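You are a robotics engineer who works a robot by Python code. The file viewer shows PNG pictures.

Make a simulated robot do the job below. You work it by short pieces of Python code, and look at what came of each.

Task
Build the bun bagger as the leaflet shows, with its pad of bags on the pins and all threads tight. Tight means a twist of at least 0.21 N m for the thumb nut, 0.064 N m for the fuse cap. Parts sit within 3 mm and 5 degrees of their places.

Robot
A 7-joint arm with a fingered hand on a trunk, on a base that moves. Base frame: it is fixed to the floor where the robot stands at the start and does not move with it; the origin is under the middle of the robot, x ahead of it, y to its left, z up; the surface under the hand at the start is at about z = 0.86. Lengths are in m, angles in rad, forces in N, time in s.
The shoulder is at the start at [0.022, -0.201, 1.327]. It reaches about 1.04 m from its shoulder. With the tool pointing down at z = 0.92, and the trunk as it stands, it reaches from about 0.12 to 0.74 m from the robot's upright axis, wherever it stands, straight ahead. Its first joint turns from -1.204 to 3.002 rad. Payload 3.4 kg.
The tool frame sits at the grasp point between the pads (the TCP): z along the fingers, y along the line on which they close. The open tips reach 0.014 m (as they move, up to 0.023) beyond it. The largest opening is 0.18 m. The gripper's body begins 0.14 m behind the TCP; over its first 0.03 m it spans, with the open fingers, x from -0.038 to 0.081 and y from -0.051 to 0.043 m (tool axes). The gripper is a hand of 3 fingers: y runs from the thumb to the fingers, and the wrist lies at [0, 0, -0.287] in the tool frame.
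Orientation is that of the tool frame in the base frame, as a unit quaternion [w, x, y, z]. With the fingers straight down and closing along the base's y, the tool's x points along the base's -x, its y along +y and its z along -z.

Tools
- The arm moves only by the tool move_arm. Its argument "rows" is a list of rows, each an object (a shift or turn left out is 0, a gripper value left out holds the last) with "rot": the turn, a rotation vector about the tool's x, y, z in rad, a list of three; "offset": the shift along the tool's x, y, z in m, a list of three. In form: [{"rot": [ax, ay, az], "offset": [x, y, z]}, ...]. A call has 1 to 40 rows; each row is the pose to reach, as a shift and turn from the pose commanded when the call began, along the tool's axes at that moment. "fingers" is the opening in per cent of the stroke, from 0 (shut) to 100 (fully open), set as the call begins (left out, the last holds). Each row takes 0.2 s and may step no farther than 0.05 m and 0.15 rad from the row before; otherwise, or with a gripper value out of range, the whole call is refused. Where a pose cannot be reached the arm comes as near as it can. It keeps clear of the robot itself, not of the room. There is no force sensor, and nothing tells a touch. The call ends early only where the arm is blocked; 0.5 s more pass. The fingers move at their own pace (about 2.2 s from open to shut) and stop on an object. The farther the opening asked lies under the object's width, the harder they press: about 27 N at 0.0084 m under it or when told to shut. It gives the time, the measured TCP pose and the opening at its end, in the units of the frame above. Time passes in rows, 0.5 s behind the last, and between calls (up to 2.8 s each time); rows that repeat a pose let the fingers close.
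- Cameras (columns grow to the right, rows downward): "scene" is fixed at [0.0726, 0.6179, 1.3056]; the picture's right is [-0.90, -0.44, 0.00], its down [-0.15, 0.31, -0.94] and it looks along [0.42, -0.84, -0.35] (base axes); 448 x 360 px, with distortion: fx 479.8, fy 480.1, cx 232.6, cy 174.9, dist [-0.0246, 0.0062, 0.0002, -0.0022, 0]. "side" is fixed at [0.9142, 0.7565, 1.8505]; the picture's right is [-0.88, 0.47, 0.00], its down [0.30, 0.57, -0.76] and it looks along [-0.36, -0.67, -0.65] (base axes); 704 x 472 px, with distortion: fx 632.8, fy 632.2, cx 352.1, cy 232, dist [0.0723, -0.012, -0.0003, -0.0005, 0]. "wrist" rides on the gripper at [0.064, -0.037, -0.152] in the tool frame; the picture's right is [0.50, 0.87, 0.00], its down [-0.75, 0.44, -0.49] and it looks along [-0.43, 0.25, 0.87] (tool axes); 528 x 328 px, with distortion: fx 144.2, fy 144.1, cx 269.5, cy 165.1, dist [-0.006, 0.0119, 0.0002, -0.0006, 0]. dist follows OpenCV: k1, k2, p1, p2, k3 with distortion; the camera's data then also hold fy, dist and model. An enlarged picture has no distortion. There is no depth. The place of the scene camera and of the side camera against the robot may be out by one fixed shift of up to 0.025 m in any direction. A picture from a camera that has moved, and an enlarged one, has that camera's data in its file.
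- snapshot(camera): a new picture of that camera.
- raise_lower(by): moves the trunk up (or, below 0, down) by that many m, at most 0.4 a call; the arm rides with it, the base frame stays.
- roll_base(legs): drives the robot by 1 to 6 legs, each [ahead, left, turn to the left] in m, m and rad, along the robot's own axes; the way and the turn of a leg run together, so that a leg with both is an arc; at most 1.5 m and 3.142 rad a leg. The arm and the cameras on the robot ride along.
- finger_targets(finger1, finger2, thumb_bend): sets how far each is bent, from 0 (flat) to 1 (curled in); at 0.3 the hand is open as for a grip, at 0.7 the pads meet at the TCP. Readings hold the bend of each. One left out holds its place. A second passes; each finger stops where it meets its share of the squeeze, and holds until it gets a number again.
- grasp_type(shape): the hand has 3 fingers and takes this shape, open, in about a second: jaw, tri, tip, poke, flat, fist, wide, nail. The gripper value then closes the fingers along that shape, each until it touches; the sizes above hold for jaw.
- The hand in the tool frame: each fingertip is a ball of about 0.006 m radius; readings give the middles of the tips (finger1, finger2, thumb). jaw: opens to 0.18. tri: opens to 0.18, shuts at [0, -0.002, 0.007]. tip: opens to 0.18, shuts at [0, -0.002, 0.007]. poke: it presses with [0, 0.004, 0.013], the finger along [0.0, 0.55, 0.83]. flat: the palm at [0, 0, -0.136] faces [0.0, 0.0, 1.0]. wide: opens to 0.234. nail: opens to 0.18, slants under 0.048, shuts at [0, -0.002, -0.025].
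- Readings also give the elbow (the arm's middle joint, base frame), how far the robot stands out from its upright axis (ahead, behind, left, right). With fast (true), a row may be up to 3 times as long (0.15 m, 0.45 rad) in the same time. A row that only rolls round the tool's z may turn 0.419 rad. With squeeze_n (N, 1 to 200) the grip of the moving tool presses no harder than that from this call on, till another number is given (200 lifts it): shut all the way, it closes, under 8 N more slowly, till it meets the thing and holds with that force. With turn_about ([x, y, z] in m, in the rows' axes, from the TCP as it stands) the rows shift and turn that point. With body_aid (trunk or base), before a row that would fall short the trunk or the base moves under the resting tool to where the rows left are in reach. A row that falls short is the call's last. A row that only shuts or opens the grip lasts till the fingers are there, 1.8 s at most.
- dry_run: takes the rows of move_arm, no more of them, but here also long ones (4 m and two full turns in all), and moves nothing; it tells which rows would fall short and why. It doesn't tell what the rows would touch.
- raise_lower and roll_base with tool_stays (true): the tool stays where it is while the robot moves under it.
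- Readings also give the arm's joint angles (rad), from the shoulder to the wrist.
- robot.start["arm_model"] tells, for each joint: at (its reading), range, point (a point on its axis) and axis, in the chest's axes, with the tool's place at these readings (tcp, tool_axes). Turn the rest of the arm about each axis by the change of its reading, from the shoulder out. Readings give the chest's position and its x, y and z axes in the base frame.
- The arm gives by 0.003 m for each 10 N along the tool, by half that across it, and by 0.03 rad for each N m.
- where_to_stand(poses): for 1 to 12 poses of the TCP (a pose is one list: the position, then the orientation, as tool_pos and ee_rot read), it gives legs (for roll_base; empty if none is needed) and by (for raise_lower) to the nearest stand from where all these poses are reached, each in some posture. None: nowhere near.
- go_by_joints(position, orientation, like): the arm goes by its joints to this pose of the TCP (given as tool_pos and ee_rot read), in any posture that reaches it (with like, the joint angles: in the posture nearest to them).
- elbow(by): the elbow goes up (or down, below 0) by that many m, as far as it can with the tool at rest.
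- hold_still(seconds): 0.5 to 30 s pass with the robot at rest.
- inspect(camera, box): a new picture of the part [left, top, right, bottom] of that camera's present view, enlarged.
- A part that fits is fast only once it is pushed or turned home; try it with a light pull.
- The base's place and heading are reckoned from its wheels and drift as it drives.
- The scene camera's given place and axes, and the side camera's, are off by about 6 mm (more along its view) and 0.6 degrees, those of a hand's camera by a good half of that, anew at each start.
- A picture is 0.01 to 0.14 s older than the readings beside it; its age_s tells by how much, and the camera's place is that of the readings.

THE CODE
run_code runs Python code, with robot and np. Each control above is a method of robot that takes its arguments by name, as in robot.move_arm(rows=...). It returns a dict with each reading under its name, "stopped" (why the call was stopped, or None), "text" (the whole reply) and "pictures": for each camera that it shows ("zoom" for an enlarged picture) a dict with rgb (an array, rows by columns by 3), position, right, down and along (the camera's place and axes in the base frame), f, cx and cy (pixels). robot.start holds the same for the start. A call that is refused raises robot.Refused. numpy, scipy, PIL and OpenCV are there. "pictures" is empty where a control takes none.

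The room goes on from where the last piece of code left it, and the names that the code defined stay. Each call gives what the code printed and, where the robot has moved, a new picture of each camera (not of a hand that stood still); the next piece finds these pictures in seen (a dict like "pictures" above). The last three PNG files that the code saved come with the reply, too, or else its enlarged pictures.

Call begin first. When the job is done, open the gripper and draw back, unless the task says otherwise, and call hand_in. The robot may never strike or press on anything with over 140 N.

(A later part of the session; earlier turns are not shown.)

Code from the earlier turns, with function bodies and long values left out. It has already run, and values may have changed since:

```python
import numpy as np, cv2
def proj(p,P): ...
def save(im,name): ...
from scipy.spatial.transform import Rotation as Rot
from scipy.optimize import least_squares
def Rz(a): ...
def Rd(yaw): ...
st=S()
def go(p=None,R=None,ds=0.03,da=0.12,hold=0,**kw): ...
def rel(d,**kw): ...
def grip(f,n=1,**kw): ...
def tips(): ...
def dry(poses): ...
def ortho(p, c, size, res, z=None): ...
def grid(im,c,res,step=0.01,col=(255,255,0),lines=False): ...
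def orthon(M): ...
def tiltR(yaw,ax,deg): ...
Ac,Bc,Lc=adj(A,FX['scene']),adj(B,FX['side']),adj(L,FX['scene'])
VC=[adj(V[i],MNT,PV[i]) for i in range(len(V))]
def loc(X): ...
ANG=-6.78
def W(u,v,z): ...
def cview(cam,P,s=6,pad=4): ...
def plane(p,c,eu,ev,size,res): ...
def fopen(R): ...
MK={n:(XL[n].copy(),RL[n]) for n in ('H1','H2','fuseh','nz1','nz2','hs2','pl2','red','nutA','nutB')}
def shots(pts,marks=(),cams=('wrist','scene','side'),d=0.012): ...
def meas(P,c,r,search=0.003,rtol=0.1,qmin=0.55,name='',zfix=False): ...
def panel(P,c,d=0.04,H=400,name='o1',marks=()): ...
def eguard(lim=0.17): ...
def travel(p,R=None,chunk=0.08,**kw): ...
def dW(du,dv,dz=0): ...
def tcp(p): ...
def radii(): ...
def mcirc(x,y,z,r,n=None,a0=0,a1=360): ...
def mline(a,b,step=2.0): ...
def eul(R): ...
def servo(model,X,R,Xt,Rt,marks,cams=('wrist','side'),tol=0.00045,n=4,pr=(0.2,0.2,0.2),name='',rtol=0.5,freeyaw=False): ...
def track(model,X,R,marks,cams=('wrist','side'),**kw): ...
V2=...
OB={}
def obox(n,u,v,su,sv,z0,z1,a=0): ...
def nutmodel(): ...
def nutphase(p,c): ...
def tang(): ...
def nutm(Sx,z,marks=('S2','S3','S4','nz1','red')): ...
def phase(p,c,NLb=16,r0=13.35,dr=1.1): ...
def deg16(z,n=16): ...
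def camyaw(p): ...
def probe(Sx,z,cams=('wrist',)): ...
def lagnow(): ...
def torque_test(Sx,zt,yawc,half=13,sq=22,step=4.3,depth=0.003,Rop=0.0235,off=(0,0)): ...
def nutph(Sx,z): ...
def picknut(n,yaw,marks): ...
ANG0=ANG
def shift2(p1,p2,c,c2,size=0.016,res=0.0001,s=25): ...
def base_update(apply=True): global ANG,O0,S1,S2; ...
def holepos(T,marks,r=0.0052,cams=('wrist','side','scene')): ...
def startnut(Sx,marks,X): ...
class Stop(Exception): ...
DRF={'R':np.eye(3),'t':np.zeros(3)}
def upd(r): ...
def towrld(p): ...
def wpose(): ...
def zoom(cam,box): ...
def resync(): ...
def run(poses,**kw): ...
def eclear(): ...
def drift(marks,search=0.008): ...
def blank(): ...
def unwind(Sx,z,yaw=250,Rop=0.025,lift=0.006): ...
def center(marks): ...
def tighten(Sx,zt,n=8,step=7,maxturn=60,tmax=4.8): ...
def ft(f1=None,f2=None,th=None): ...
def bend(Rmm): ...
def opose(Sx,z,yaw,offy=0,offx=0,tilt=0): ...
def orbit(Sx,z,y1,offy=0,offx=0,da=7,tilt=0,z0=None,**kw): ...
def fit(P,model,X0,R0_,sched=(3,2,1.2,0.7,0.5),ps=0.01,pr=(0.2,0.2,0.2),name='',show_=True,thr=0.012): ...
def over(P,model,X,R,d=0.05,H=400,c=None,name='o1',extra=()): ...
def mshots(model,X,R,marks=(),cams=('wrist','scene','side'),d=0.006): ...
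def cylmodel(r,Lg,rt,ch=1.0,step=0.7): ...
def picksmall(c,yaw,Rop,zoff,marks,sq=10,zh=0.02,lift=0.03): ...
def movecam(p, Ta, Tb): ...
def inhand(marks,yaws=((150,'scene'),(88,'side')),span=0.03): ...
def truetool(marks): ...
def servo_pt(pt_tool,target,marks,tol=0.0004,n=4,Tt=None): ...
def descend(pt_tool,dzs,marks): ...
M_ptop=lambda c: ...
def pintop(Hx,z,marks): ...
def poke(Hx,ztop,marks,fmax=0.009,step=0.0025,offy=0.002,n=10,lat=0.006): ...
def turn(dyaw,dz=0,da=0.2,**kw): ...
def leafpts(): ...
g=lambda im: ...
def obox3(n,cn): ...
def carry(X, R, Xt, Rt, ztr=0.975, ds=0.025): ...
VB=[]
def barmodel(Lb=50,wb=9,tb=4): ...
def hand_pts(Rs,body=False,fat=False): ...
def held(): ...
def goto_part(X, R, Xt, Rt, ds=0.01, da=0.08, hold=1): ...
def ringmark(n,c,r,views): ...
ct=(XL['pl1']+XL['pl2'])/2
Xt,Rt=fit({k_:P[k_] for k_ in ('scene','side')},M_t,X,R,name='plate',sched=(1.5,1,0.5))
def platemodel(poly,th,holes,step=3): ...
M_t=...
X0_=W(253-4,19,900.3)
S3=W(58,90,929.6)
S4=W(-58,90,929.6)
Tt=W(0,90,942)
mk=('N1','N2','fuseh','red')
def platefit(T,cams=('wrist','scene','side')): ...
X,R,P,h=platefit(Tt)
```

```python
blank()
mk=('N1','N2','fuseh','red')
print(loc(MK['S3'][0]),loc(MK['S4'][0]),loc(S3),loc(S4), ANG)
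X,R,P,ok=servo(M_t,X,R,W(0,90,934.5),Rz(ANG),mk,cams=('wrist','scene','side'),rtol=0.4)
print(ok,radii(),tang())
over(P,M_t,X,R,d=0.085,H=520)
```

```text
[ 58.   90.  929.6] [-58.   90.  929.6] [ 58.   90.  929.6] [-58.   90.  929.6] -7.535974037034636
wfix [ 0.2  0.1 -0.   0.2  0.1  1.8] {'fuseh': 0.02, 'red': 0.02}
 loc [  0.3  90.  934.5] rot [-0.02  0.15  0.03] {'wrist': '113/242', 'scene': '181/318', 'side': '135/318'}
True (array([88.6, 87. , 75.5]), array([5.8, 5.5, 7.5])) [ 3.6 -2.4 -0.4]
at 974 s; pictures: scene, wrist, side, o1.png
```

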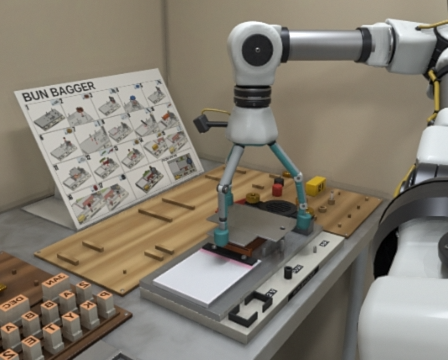

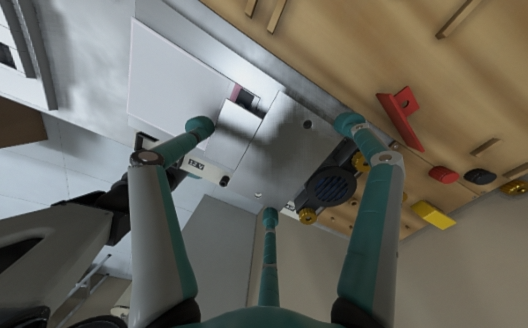

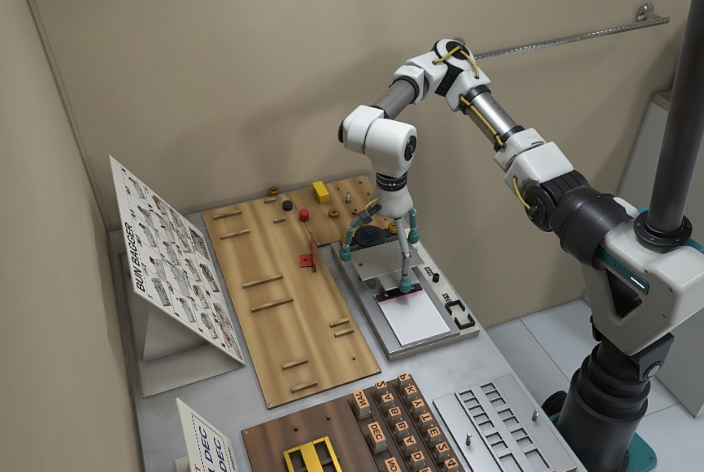

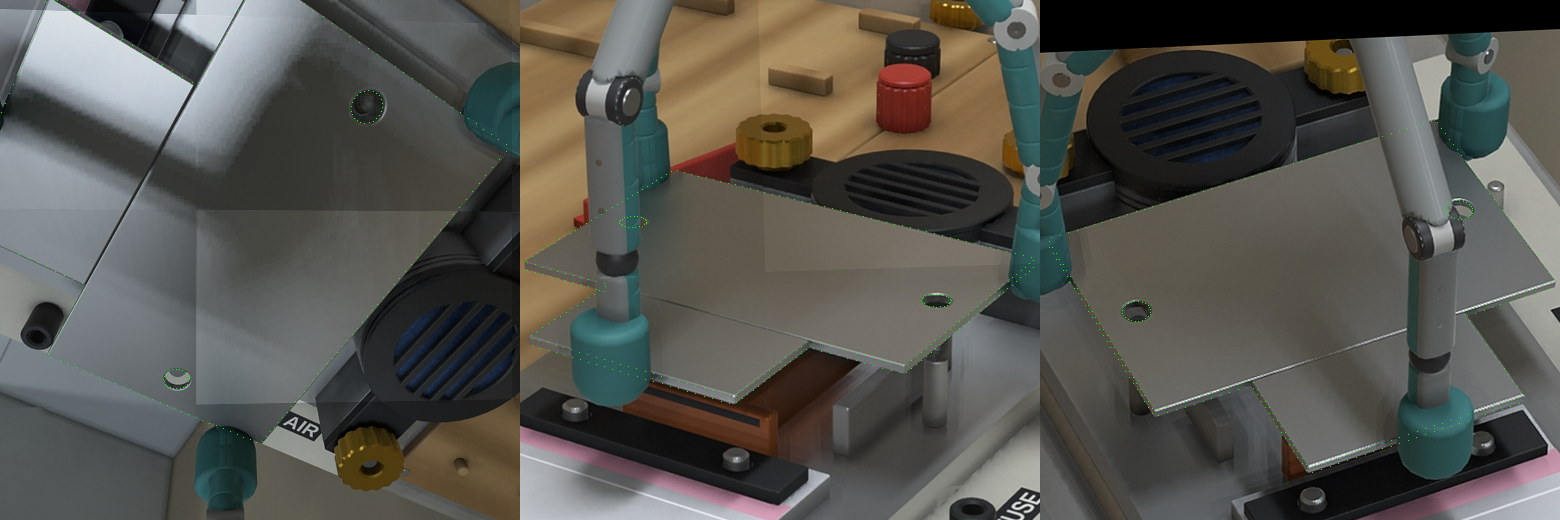

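```python
Tt=tcp(P['wrist'])
for t in tips(): print(loc(Tt[0]+Tt[1]@t))
print(OB['barp'],OB['padp'],OB['nozp'],OB['air'])
rel([0,0,-0.007],ds=0.001,hold=1)
X,R,P=track(M_t,X-[0,0,0.007],R,mk,cams=('wrist','scene','side'),sched=(2,1.2,0.7,0.5))
print(radii(),tang())
over(P,M_t,X,R,d=0.085,H=520)
```

```text
[ 74.8  58.7 933.6]
[-74.1  59.7 934.9]
[ -1.1 181.2 934.9]
('b', array([  0. , 164.5, 900.6]), array([50. ,  9. ,  2.6]), array([[1., 0., 0.],
       [0., 1., 0.],
       [0., 0., 1.]])) ('b', array([  0. , 221. , 894.4]), array([52.5, 71.5,  4.4]), array([[1., 0., 0.],
       [0., 1., 0.],
       [0., 0., 1.]])) ('b', array([  0.,  93., 899.]), array([18., 48.,  9.]), array([[1., 0., 0.],
       [0., 1., 0.],
       [0., 0., 1.]])) ('c', array([-98. ,  40. , 884.5]), array([3. , 5.5]), None)
wfix [-0.2 -0.7  0.5 -0.6 -0.1  0.1] {'N2': 0.09, 'fuseh': 0.06, 'red': 0.03}
 loc [  0.3  90.2 928.2] rot [-0.1   0.19  0.08] {'wrist': '116/242', 'scene': '156/318', 'side': '122/318'}
(array([88.6, 87. , 75.5]), array([5.8, 5.5, 7.5])) [ 3.6 -2.4 -0.4]
at 975 s; pictures: scene, wrist, side, o1.png
```

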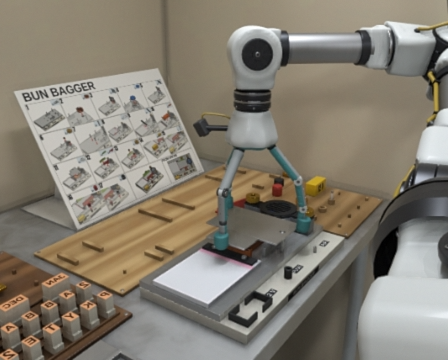

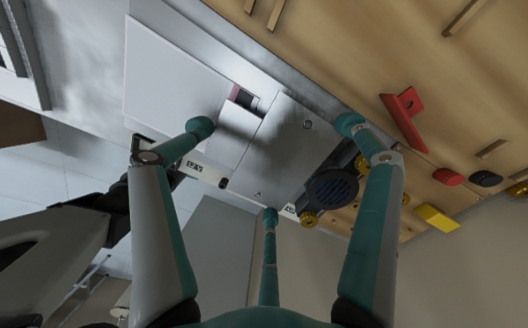

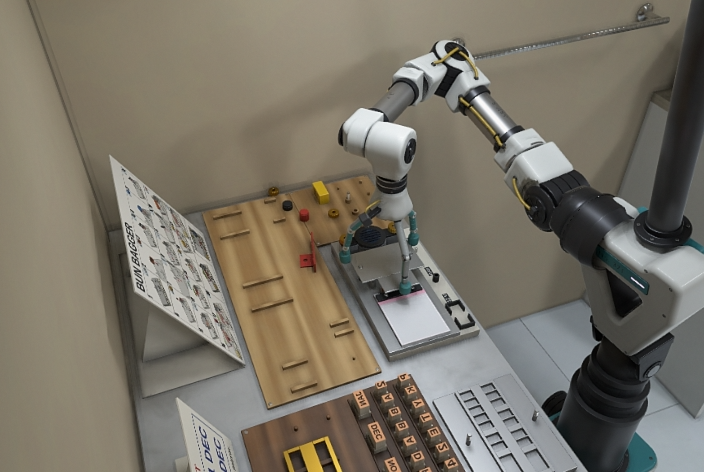

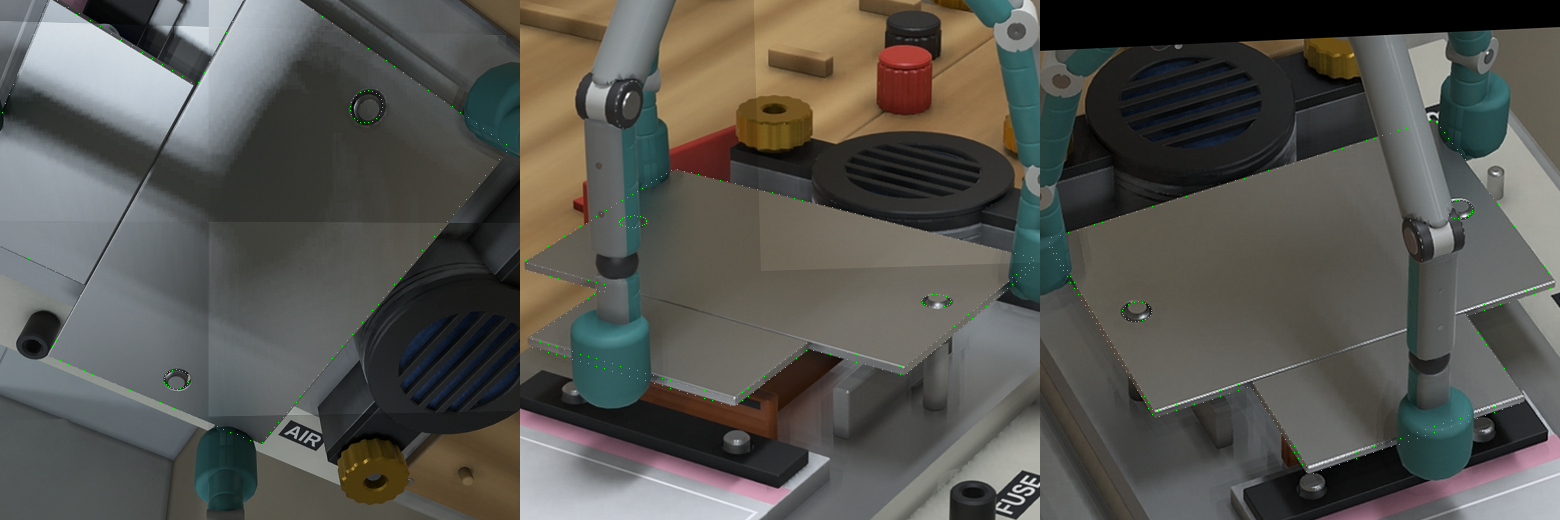

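```python
blank()
rel([0,0,-0.009],ds=0.0015,hold=1)
X,R,P=track(M_t,X-[0,0,0.009],R,mk,cams=('wrist','scene','side'),sched=(2,1.2,0.7,0.5))
d=W(0,90,912.0)-X; d[:2]*=0.5; rel(d,ds=0.0012,hold=1)
X,R,P=track(M_t,W(0,90,912),R,mk,cams=('wrist','scene','side'),sched=(2,1.2,0.7,0.5))
print(radii(),tang(),np.round((st.mp-st.p)*1000,1))
over(P,M_t,X,R,d=0.085,H=520)
```

```text
wfix [-0.3 -0.3  0.6 -0.4  0.2  0.8] {'N2': 0.12, 'fuseh': 0.07, 'red': 0.05}
 loc [  0.3  89.5 917.5] rot [-0.27  0.17  0.16] {'wrist': '111/242', 'scene': '137/318', 'side': '127/318'}
wfix [-0.4 -1.6  0.3 -0.   0.   0.5] {'fuseh': 0.02}
 loc [ -0.6  91.2 912. ] rot [-0.97 -0.   -0.02] {'wrist': '101/242', 'scene': '162/318', 'side': '123/318'}
(array([86. , 84.4, 79.2]), array([6.1, 5.3, 7.5])) [ 2.5 -1.2  0.1] [-0.9  0.9  2.2]
at 979 s; pictures: scene, wrist, side, o1.png
```

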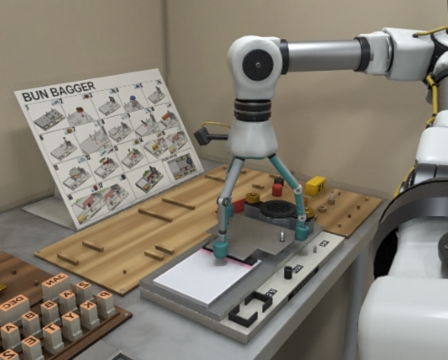

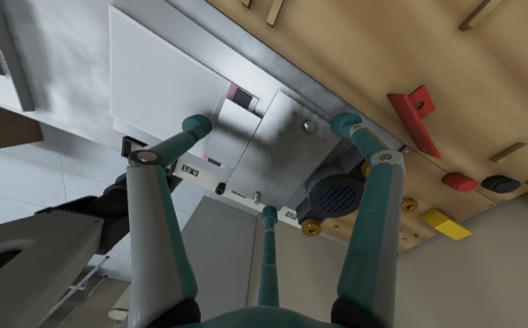

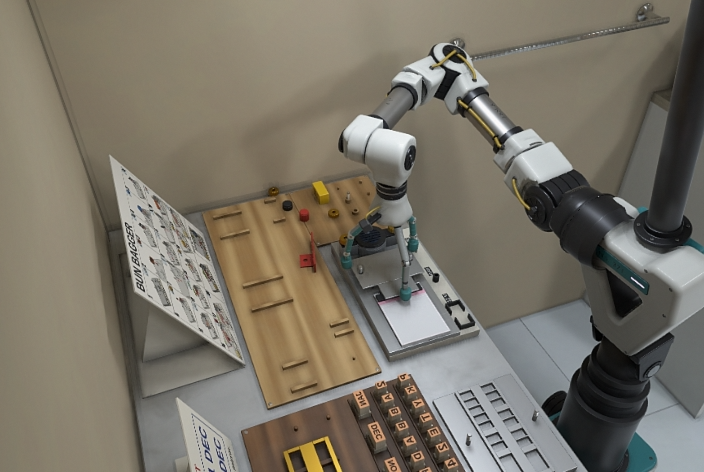

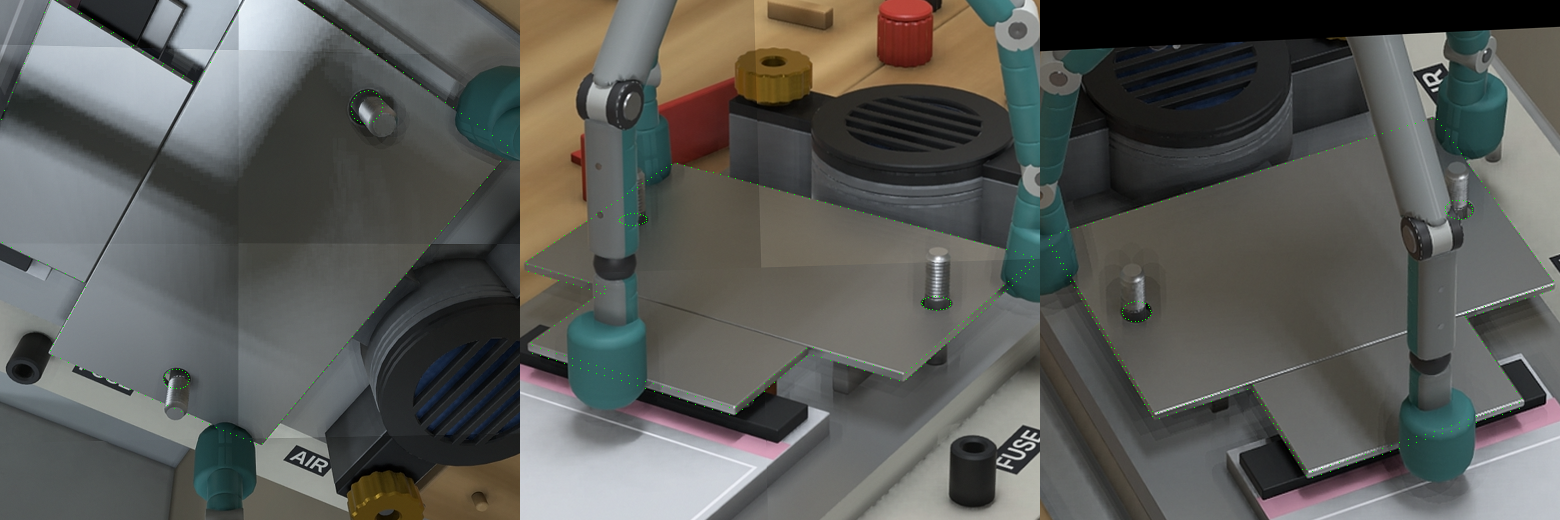

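```python
blank()
ft(bend(86),bend(85),bend(81)); print(radii(),tang())
ft(bend(95),bend(95),bend(88)); print(radii(),tang())
rel([0,0,0.06],ds=0.008,hold=1)
X,R,P=track(M_t,W(0,90,911.5),Rz(ANG),('N1','N2','fuseh','red','S3','S4'),cams=('wrist','scene','side'),sched=(2,1.2,0.7,0.5))
over(P,M_t,X,R,d=0.085,H=520)
base_update(apply=False)
```

```text
(array([91.9, 91.1, 83.4]), array([4.2, 3.7, 7.1])) [ 5.3 -4.5 -0.3]
(array([96.6, 97.2, 88.7]), array([6.6, 7.4, 7.4])) [ 0.8 -0.4  0.5]
wfix [ 0.2 -0.5  0.4  0.   0.6 -1.8] {'N1': 0.12, 'fuseh': 0.08, 'red': 0.02, 'S3': 0.3, 'S4': 0.03}
 loc [  0.9  89.6 911.7] rot [-0.55 -0.06  0.16] {'wrist': '98/228', 'scene': '159/318', 'side': '140/318'}
base: shift mm [-3.47 -0.09] turn -0.726 n 7 res 0.23
at 983 s; pictures: scene, wrist, side, o1.png
```

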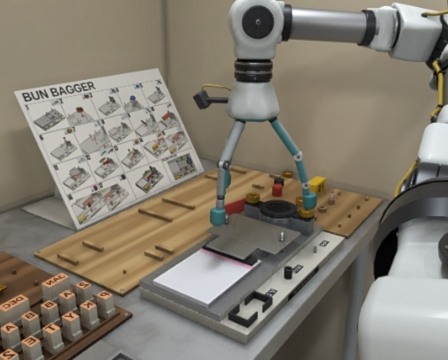

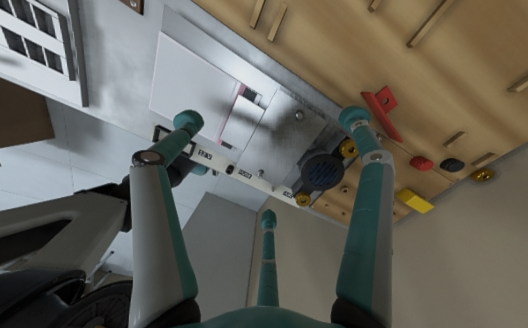

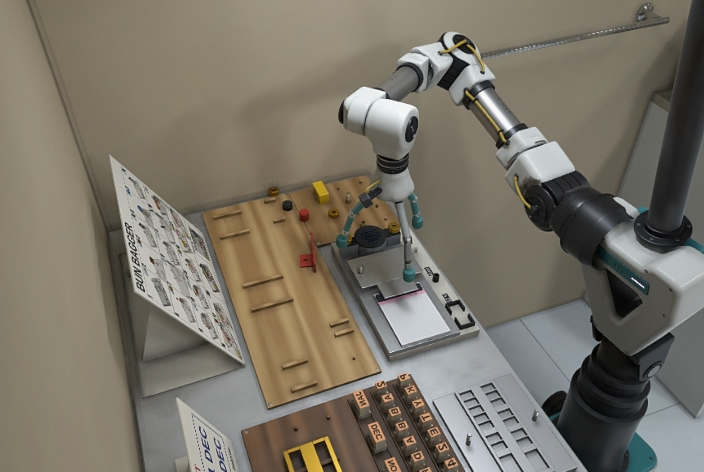

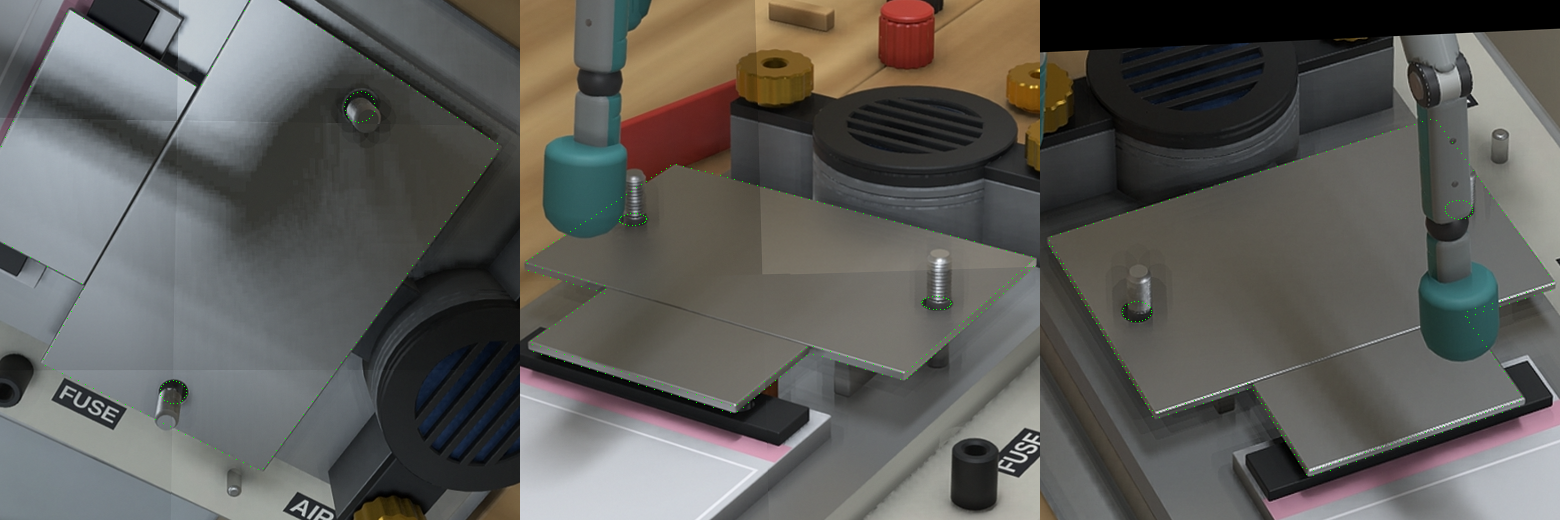

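```python
blank()
obox('plate',0.5,90,150,80,908.5,911.7); obox('tongue',0.5,152,72,46,908.5,911.7)
for n in ('P1','P2','nz1','nz2','gr1','gr2','hs2'): MK.pop(n,None)
rel([0,0,0.04],fingers=50); eguard()
C0=np.array([0.899,-0.035,1.124]);C1=np.array([0.850,-0.451,1.123]);C2=np.array([0.701,-0.434,0.865]);C3=np.array([0.750,-0.017,0.863])
pl=cview('scene',[C0,C1,C2,C3])
eu=(C1-C0)/np.linalg.norm(C1-C0); ev=(C3-C0); ev-=eu*(ev@eu); ev/=np.linalg.norm(ev)
im=plane(pl,(C0+C1+C2+C3)/4,eu,ev,(0.43,0.31),0.00028); save(im,'o1'); print(im.shape)
```

```text
(1107, 1536, 3)
at 985 s; pictures: scene, wrist, side, o1.png
```

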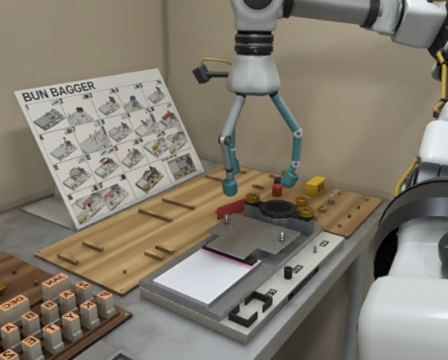

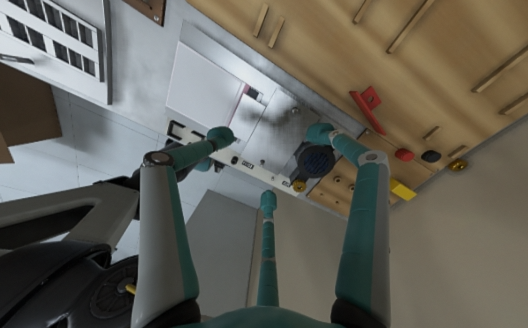

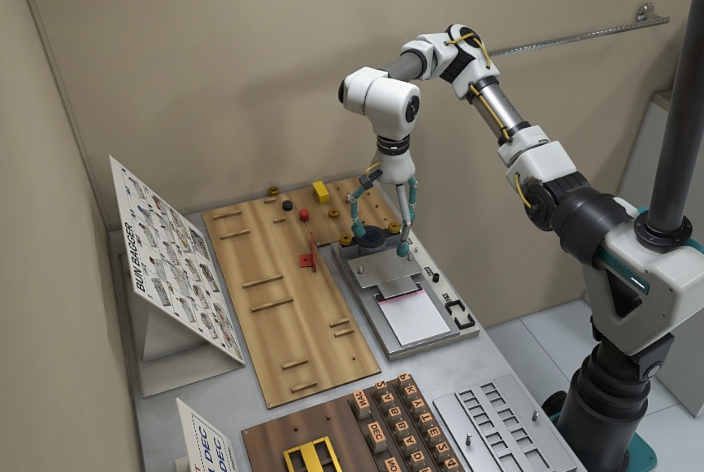

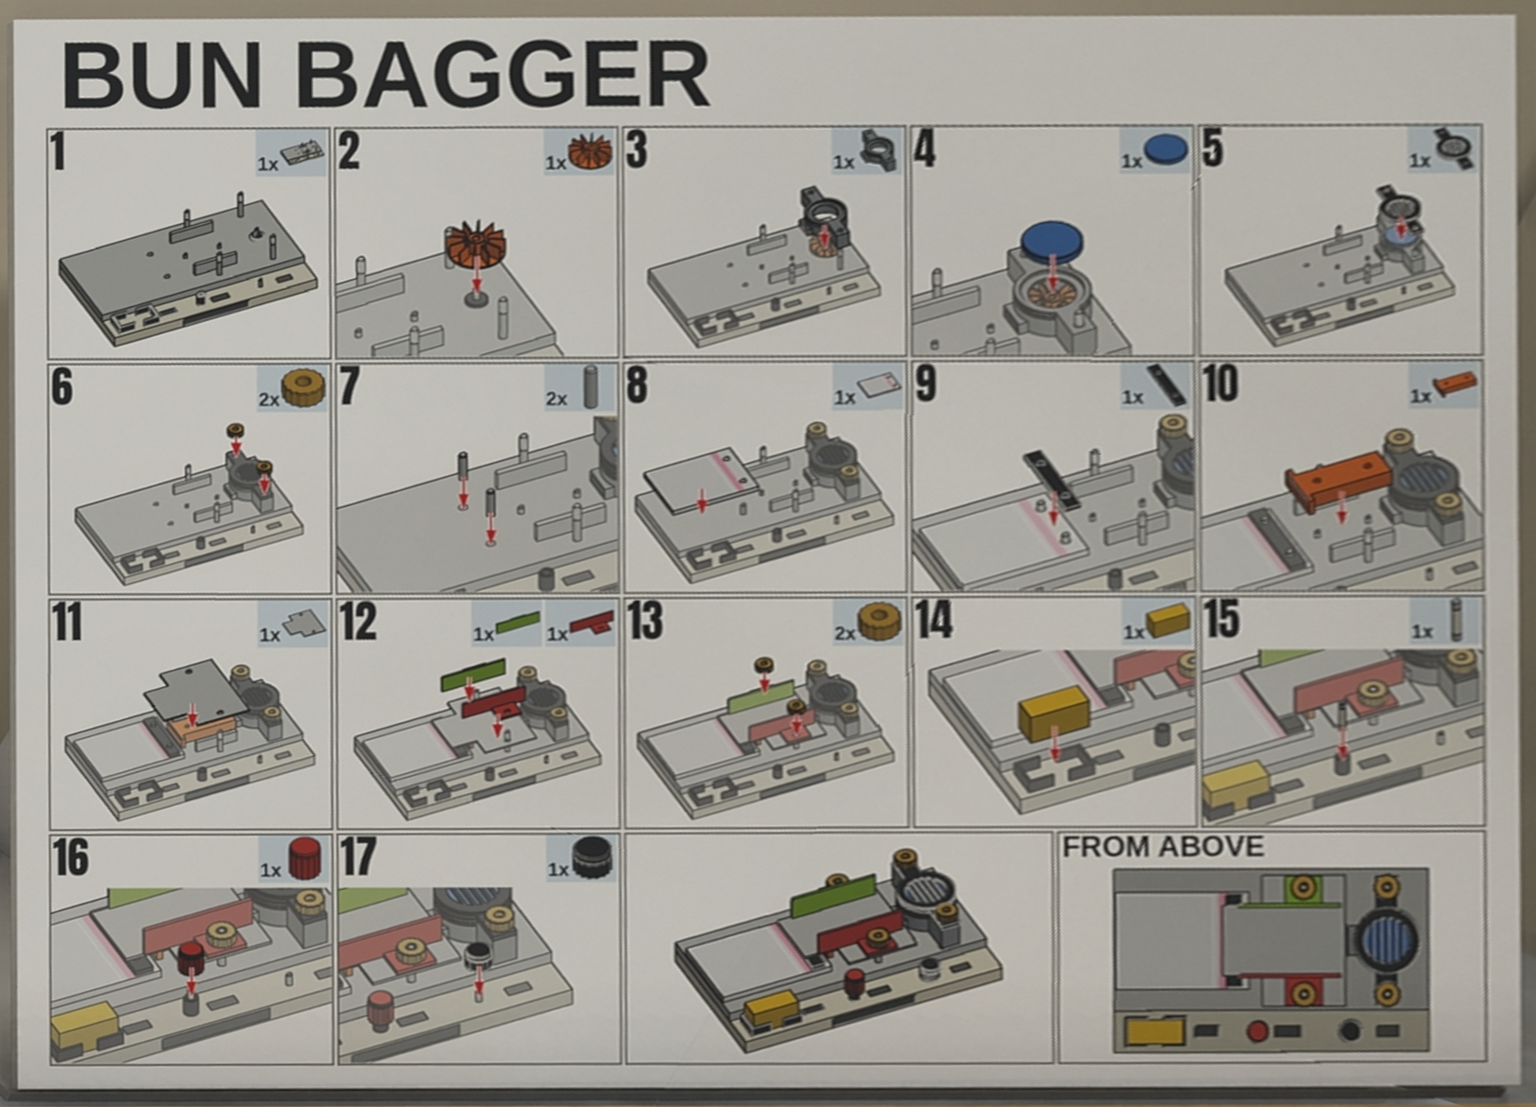

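```python
print(st.r['text'])
print(robot.start['arm_model'])
gc=np.array([0.82,-0.51,0.875])
for nm,p in [('VC%d'%i,p) for i,p in enumerate(VC)]+[('V2',V2[0])]+([('VB',VB)] if isinstance(VB,dict) else [('VB%d'%i,p) for i,p in enumerate(VB)]):
    uv=proj(p,gc)[0]; print(nm,np.round(p['position'],3),np.round(uv),p['rgb'].shape,round(p['f']), 'mm/px %.2f'%((gc-p['position'])@p['along']/p['f']*1000))
```

```text
clock: 984.4
tool_pos: [0.4003, -0.0723, 1.0194]
ee_rot: [-0.011, 0.998, -0.063, -0.002]
width: 0.121
shape: jaw
bend: [0.42, 0.42, 0.45]
fingertips: [[0.0613, 0.0352, 0.007], [-0.0602, 0.0346, 0.0066], [0.0002, -0.0621, 0.0069]]
joint angles: [0.223, 2.028, 0.347, 1.986, -0.995, 1.669, -0.92]
elbow: [0.1136, -0.2827, 1.2542]
joints allow a turn about the tool's z of: [4.363, -2.094]
trunk travel left (down, up): [-0.184, 0.358]
robot x, y, heading: [0.0016, 0.2596, -0.004]
stands out: [0.491, 0.281, 0.269, 0.633]
chest position: [0.068, 0.2552, 1.079]
chest axes: [[0.976, -0.0006, -0.2177], [0.0019, 1.0, 0.0055], [0.2177, -0.0058, 0.976]]
{'at': [-0.51732, 2.56912, 0.74718, 2.10696, -0.85155, 1.14563, 2.57419], 'range': [[-1.15192, 2.96706], [-0.40143, 2.56563], [-2.56563, 2.56563], [0.03491, 2.51327], [-2.86234, 2.86234], [-2.00713, 2.00713], [-3.00197, 3.00197]], 'point': [[0.0172, -0.1213, 0.001], [0.0171, -0.1962, 0.0013], [0.0649, -0.2584, 0.0859], [0.2028, -0.3853, 0.2821], [0.2837, -0.3037, 0.2549], [0.3469, -0.083, 0.1547], [0.3474, -0.0833, 0.0997]], 'axis': [[0.0, -1.0, 0.0036], [-0.8702, 0.0018, 0.4926], [0.4141, -0.5391, 0.7334], [-0.3956, 0.6191, 0.6784], [0.4932, 0.7663, -0.4117], [-0.8435, 0.537, -0.0109], [0.0095, -0.0052, -0.9999]], 'slides': [False, False, False, False, False, False, False], 'tcp': [0.3496, -0.0845, -0.1325], 'tool_axes': [[-1.0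, -0.0005, -0.0095], [-0.0005, 1.0, -0.0052], [0.0095, -0.0052, -0.9999]]}
VC0 [ 0.35  -0.088  1.171] [  63. 1050.] (1507, 2428, 3) 857 mm/px 0.41
VC1 [ 0.46  -0.12   1.172] [-18018. -93838.] (1544, 2474, 3) 878 mm/px 0.01
VC2 [ 0.492 -0.01   1.172] [3043.  349.] (1551, 2391, 3) 882 mm/px 0.27
VC3 [0.383 0.022 1.173] [ 914. 1666.] (1844, 2034, 3) 876 mm/px 0.67
VC4 [0.575 0.091 1.151] [2209. 1295.] (1852, 2055, 3) 881 mm/px 0.44
VC5 [ 0.572 -0.213  1.152] [  885. -7016.] (1852, 2417, 3) 881 mm/px 0.06
VC6 [ 0.348 -0.28   1.152] [-304.  929.] (1826, 2023, 3) 868 mm/px 0.35
VC7 [ 0.442 -0.1    1.151] [ 7609. -5985.] (1210, 2985, 3) 857 mm/px 0.07
VC8 [ 0.501 -0.071  1.205] [  593. -1356.] (1540, 1544, 3) 874 mm/px 0.26
VC9 [ 0.502 -0.111  1.162] [ 152. 4027.] (1226, 1964, 3) 869 mm/px -0.18
VC10 [ 0.437 -0.196  1.148] [496. 933.] (1943, 2817, 3) 858 mm/px 0.47
V2 [ 0.484 -0.351  1.128] [ -637. -7929.] (1549, 2055, 3) 881 mm/px 0.05
VB0 [ 0.38  -0.344  1.102] [ 3648. 15458.] (1507, 1954, 3) 857 mm/px -0.04
VB1 [ 0.269 -0.371  1.103] [-1149.   712.] (1231, 1033, 3) 867 mm/px 0.31
at 985 s; pictures: none, as the robot has not moved
```

```python
blank()
for p_,R_ in (([0.60,-0.36,1.0],Rd(-35)),([0.58,-0.36,1.0],tiltR(-35,[-0.3,-1,0],25)),([0.64,-0.40,0.98],tiltR(-35,[-0.3,-1,0],35))):
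    print(dry([(st.p,Rd(90)),(st.p,Rd(0)),(np.array(p_),R_)])); print(R_[:,2])
```

```text
would fall short: row 3 (row 3: joint 7 at its end (1 is at the shoulder); short by 0.076 m and 1.222 rad; another posture of the arm reaches the last pose; with body_aid the robot looks for a place from which the rows are in reach)
fingertips at the last pose, as now bent (base frame): [[0.575, -0.31, 0.993], [0.654, -0.366, 0.992], [0.569, -0.404, 0.992]]
[ 0.  0. -1.]
would fall short: row 3 (row 3: joint 7 at its end (1 is at the shoulder); short by 0.058 m and 0.96 rad; another posture of the arm reaches the last pose; with body_aid the robot looks for a place from which the rows are in reach)
fingertips at the last pose, as now bent (base frame): [[0.561, -0.312, 0.977], [0.632, -0.365, 1.016], [0.554, -0.405, 0.985]]
[ 0.4048 -0.1214 -0.9063]
would fall short: row 3 (row 3: joint 7 at its end (1 is at the shoulder); short by 0.064 m and 0.89 rad; another posture of the arm reaches the last pose; with body_aid the robot looks for a place from which the rows are in reach)
fingertips at the last pose, as now bent (base frame): [[0.625, -0.353, 0.952], [0.689, -0.404, 1.004], [0.616, -0.445, 0.963]]
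[ 0.5494 -0.1648 -0.8192]
at 985 s; pictures: scene, wrist, side
```

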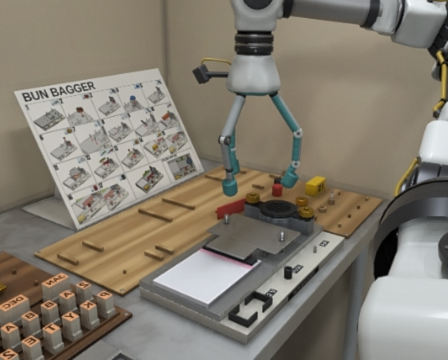

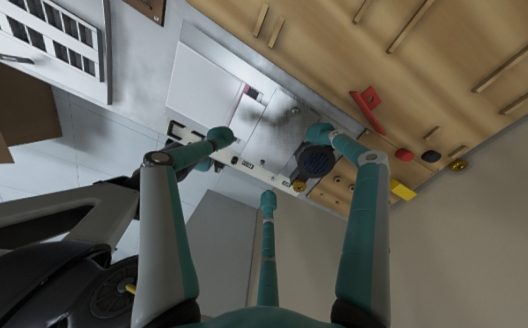

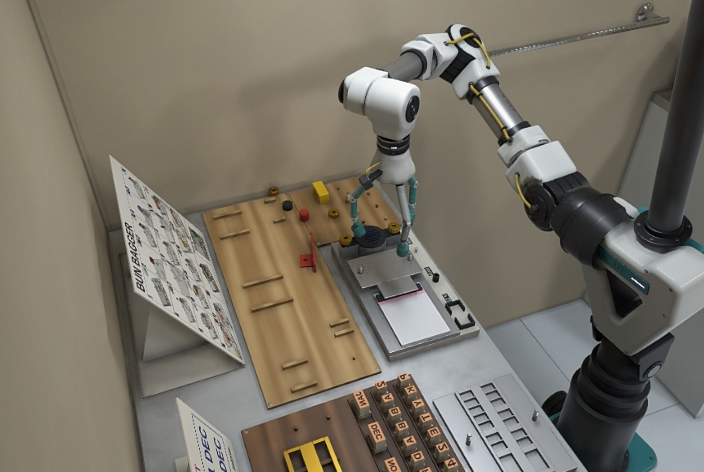

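```python
AM=robot.start['arm_model']; AQ=np.array(AM['at']); AP=np.array(AM['point']); AA=np.array(AM['axis']); AA/=np.linalg.norm(AA,axis=1)[:,None]; ARG=np.array(AM['range'])
def chest(r=None):
    r=r or st.r; Rc=np.array(r['chest axes']).T; return DRF['R']@np.array(r['chest position'])+DRF['t'],DRF['R']@orthon(Rc)
def fk(q,ch=None):
    pc,Rc=ch or chest(); Rm=Rc.copy(); t=pc.copy(); pts=[]
    for i in range(7):
        pts.append(Rm@AP[i]+t); Ri=Rot.from_rotvec(AA[i]*(q[i]-AQ[i])).as_matrix(); t=t+Rm@(AP[i]-Ri@AP[i]); Rm=Rm@Ri
    return Rm@np.array(AM['tcp'])+t,Rm@orthon(np.array(AM['tool_axes']).T),np.array(pts)
def ik(p,R,q0=None,ch=None,w=0.002):
    q0=np.array(st.r['joint angles']) if q0 is None else np.array(q0)
    def f(q):
        a,b,_=fk(q,ch); return np.r_[(a-p),0.3*Rot.from_matrix(b@R.T).as_rotvec(),w*(q-q0)]
    s=least_squares(f,np.clip(q0,ARG[:,0]+0.03,ARG[:,1]-0.03),bounds=(ARG[:,0]+0.02,ARG[:,1]-0.02)); return s.x,np.linalg.norm(s.fun[:6])
a,b,pts=fk(st.r['joint angles']); print(a,st.mp,Rot.from_matrix(b@st.mR.T).magnitude(),pts[3],st.r['elbow'],pts[1],pts[5])
for p_,y in (([0.60,-0.36,1.0],50),([0.62,-0.38,0.97],60),([0.60,-0.38,0.97],90)):
    print(dry([(st.p,Rd(90)),(np.array(p_),Rd(y))])); q,e=ik(np.array(p_),Rd(y)); print(q,e,fk(q)[2][3])
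```

```text
[ 0.3974 -0.0656  1.0234] [ 0.4001 -0.0712  1.0194] 0.004627343455686217 [ 0.1133 -0.2808  1.2545] [0.1136, -0.2827, 1.2542] [0.0844 0.06   1.0754] [ 0.3976 -0.0709  1.3106]
every row is in reach
fingertips at the last pose, as now bent (base frame): [[0.546, -0.381, 0.992], [0.608, -0.306, 0.993], [0.639, -0.395, 0.992]]
[-0.45    2.29    0.1462  0.7511 -0.7426  1.5888  0.1915] 5.53607709898054e-05 [ 0.2682 -0.2269  1.2571]
every row is in reach
fingertips at the last pose, as now bent (base frame): [[0.57, -0.409, 0.962], [0.619, -0.325, 0.963], [0.664, -0.407, 0.962]]
[-0.6173  2.2965  0.1992  0.5934 -0.695   1.5883 -0.0558] 9.142691926258961e-05 [ 0.298  -0.2241  1.2262]
every row is in reach
fingertips at the last pose, as now bent (base frame): [[0.571, -0.43, 0.962], [0.571, -0.333, 0.962], [0.651, -0.381, 0.962]]
[-0.5205  2.2395  0.2226  0.7124 -0.798   1.5716 -0.5295] 7.241671702347139e-05 [ 0.2715 -0.238   1.2344]
at 985 s; pictures: scene, wrist, side
```

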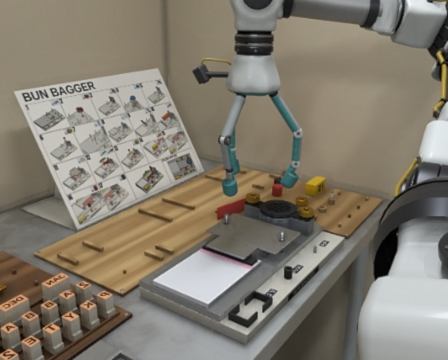

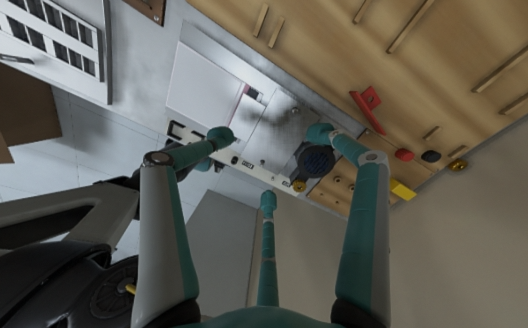

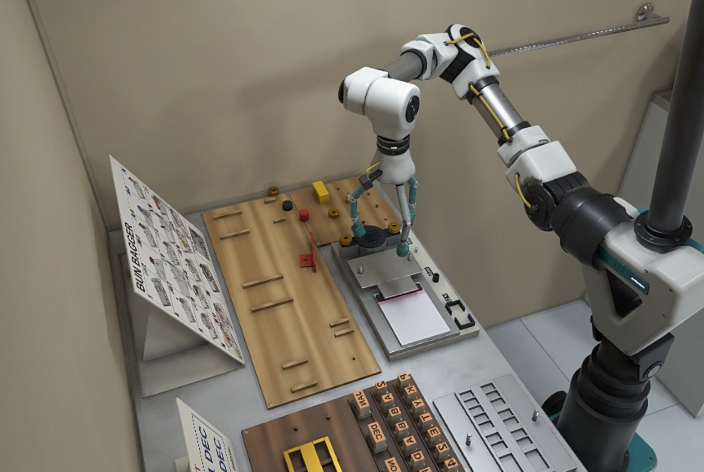

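```python
blank()
travel([0.52,-0.28,1.0],90,fingers=100); travel([0.61,-0.385,0.975],45); rel([0,0,0],hold=2)
print(eclear(),st.r['joint angles'],np.round((st.mp-st.p)*1000,1))
GV=[shots([[0.75,-0.5,0.87],[0.88,-0.53,0.89],[0.83,-0.45,0.87]],('red',),cams=('wrist',),d=0.02)['wrist']]
panel({'wrist':GV[0]},np.array([0.81,-0.50,0.875]),d=0.1,H=900)
```

```text
0.26004101707544663 [-0.522, 2.288, 0.127, 0.682, -0.691, 1.571, 0.22] [-0.6  0.4 -1.5]
wfix [-0.7  0.2  0.3  0.1  0.1  0.3] {'red': 0.01}
at 995 s; pictures: scene, wrist, side, o1.png
```

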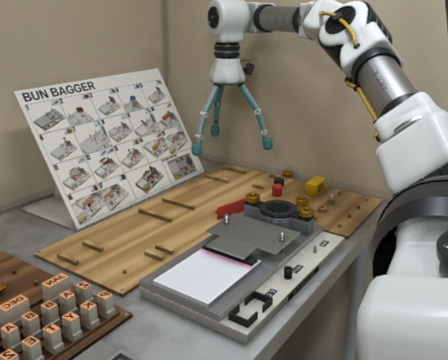

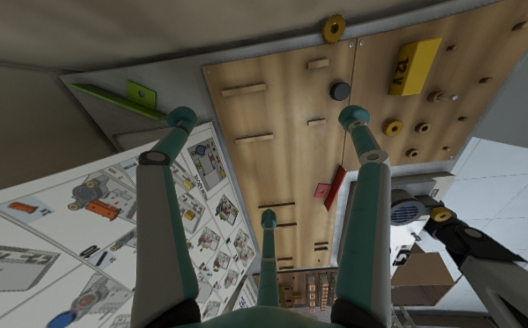

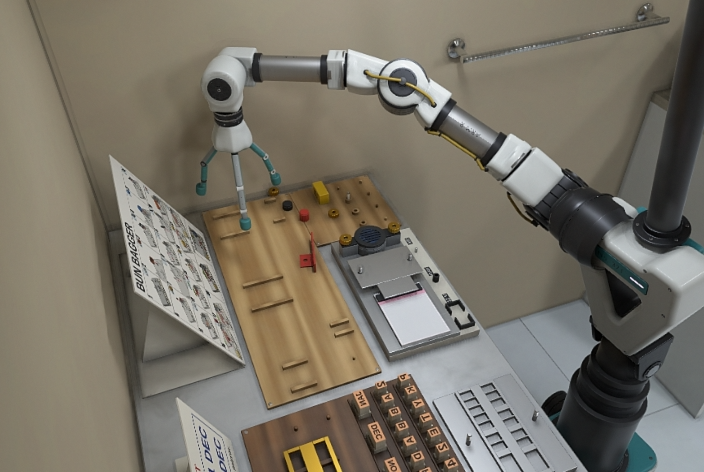

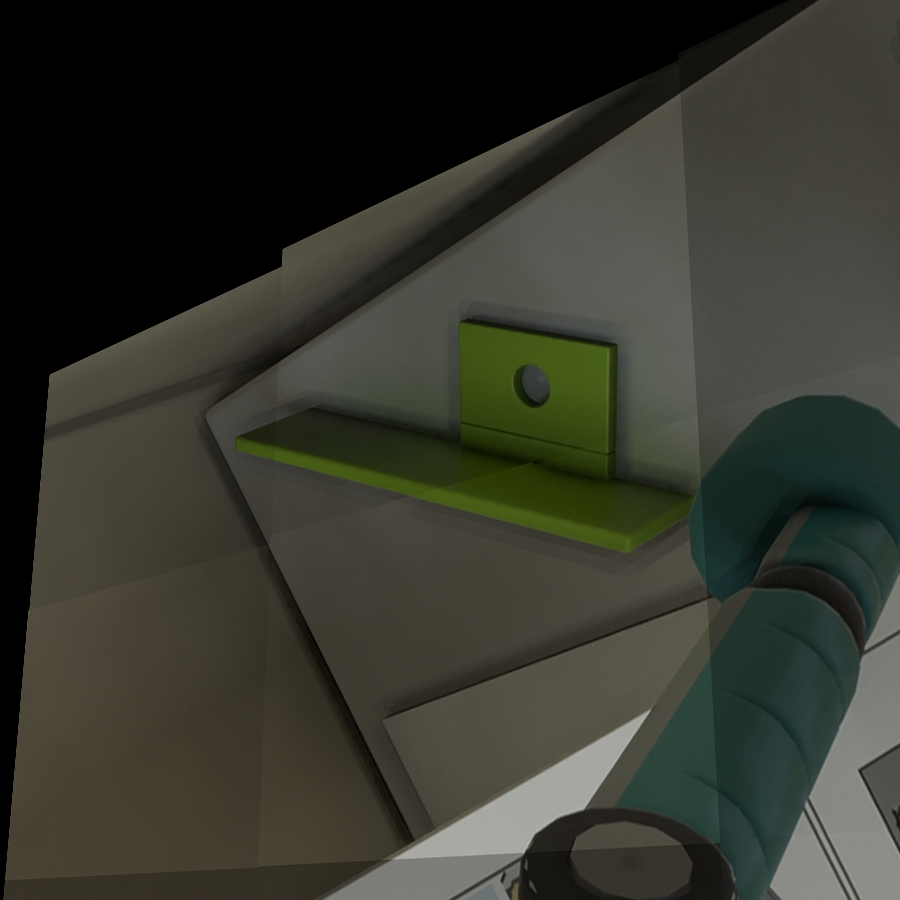

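```python
blank()
travel([0.63,-0.375,0.96],-25); rel([0,0,0],hold=2)
print(eclear(),st.r['joint angles'],np.round((st.mp-st.p)*1000,1))
GV.append(shots([[0.72,-0.5,0.87],[0.88,-0.53,0.89],[0.83,-0.44,0.87]],('red',),cams=('wrist',),d=0.025)['wrist'])
c=np.array([0.80,-0.49,0.8607]); ims=[]
for z in (0.8647,0.888):
    ims.append(np.hstack([grid(ortho(p,c,0.2,0.0003,z),c,0.0003,0.02) for p in GV]))
save(np.vstack(ims),'o1')
```

```text
0.2786631354495672 [-0.583, 2.342, 0.047, 0.658, -0.559, 1.529, 1.424] [-1.6  0.1 -1.4]
wfix [-0.4 -1.3 -0.7 -0.3 -0.   0.7] {'red': 0.02}
at 998 s; pictures: scene, wrist, side, o1.png
```

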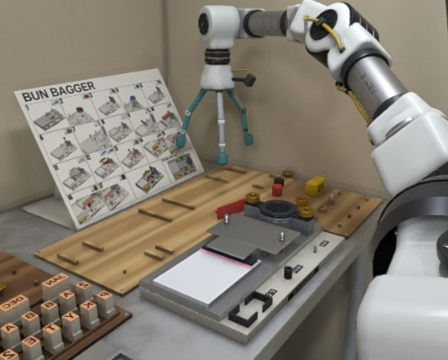

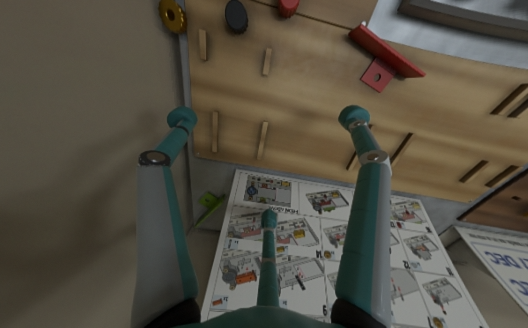

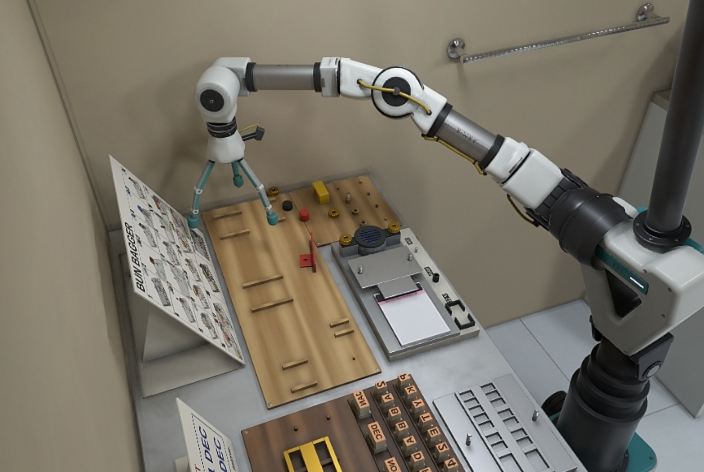

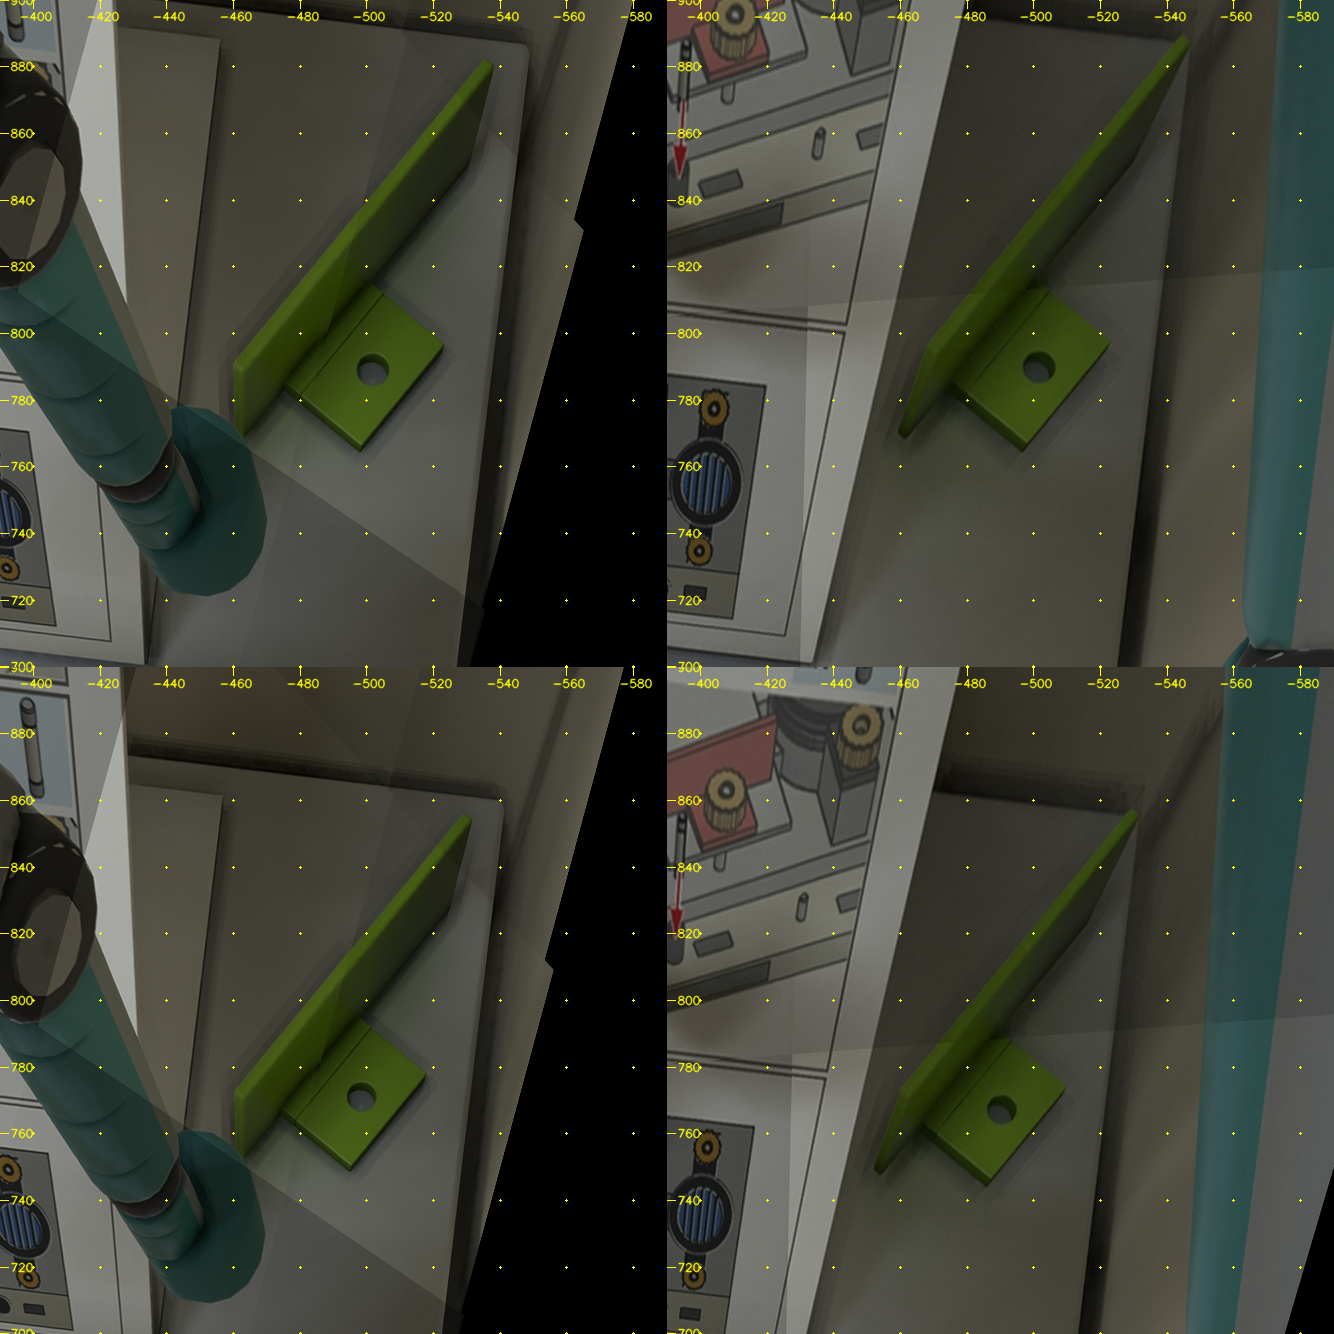

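```python
blank()
grip(fopen(0.02),n=10); print(radii())
pts,lab=hand_pts(20,True); Pw=st.mp+pts/1000@st.mR.T
c=st.mp+[0,0,0.17]; P=shots([st.mp,st.mp+[0,0,0.36]],(),cams=('scene','side'),d=0.07)
im=panel(P,c,d=0.21,H=780,name=None)
for k,(cam,p) in enumerate(P.items()):
    e=c-p['position']; e/=np.linalg.norm(e); eu=np.cross(e,[0,0,1]); eu/=np.linalg.norm(eu); ev=np.cross(e,eu)
    dd=Pw-p['position']; Xp=p['position']+dd*(((c-p['position'])@e)/(dd@e))[:,None]-c
    for a,b in zip(Xp@eu/(0.42/780)+390+780*k,Xp@ev/(0.42/780)+390):
        if 0<=b<780 and 0<=a<1560: im[int(b),int(a)]=(255,0,0)
save(im,'o1')
print(OB['leaflet'],OB['wall'])
```

```text
(array([20.5, 19.1, 21.1]), array([6.9, 6.6, 6.7]))
('b', array([417.508 ,  -3.8262, 992.6875]), array([209.4436,   2.    , 150.4049]), array([[ 0.0129,  0.8658,  0.5003],
       [-0.9999,  0.0113,  0.0062],
       [-0.0002, -0.5003,  0.8658]])) ('b', array([ 105.6257, -375.2315, 1000.    ]), array([1500.,   50., 1000.]), array([[ 0.9999, -0.0101,  0.    ],
       [ 0.0101,  0.9999,  0.    ],
       [ 0.    ,  0.    ,  1.    ]]))
at 1002 s; pictures: scene, wrist, side, o1.png
```

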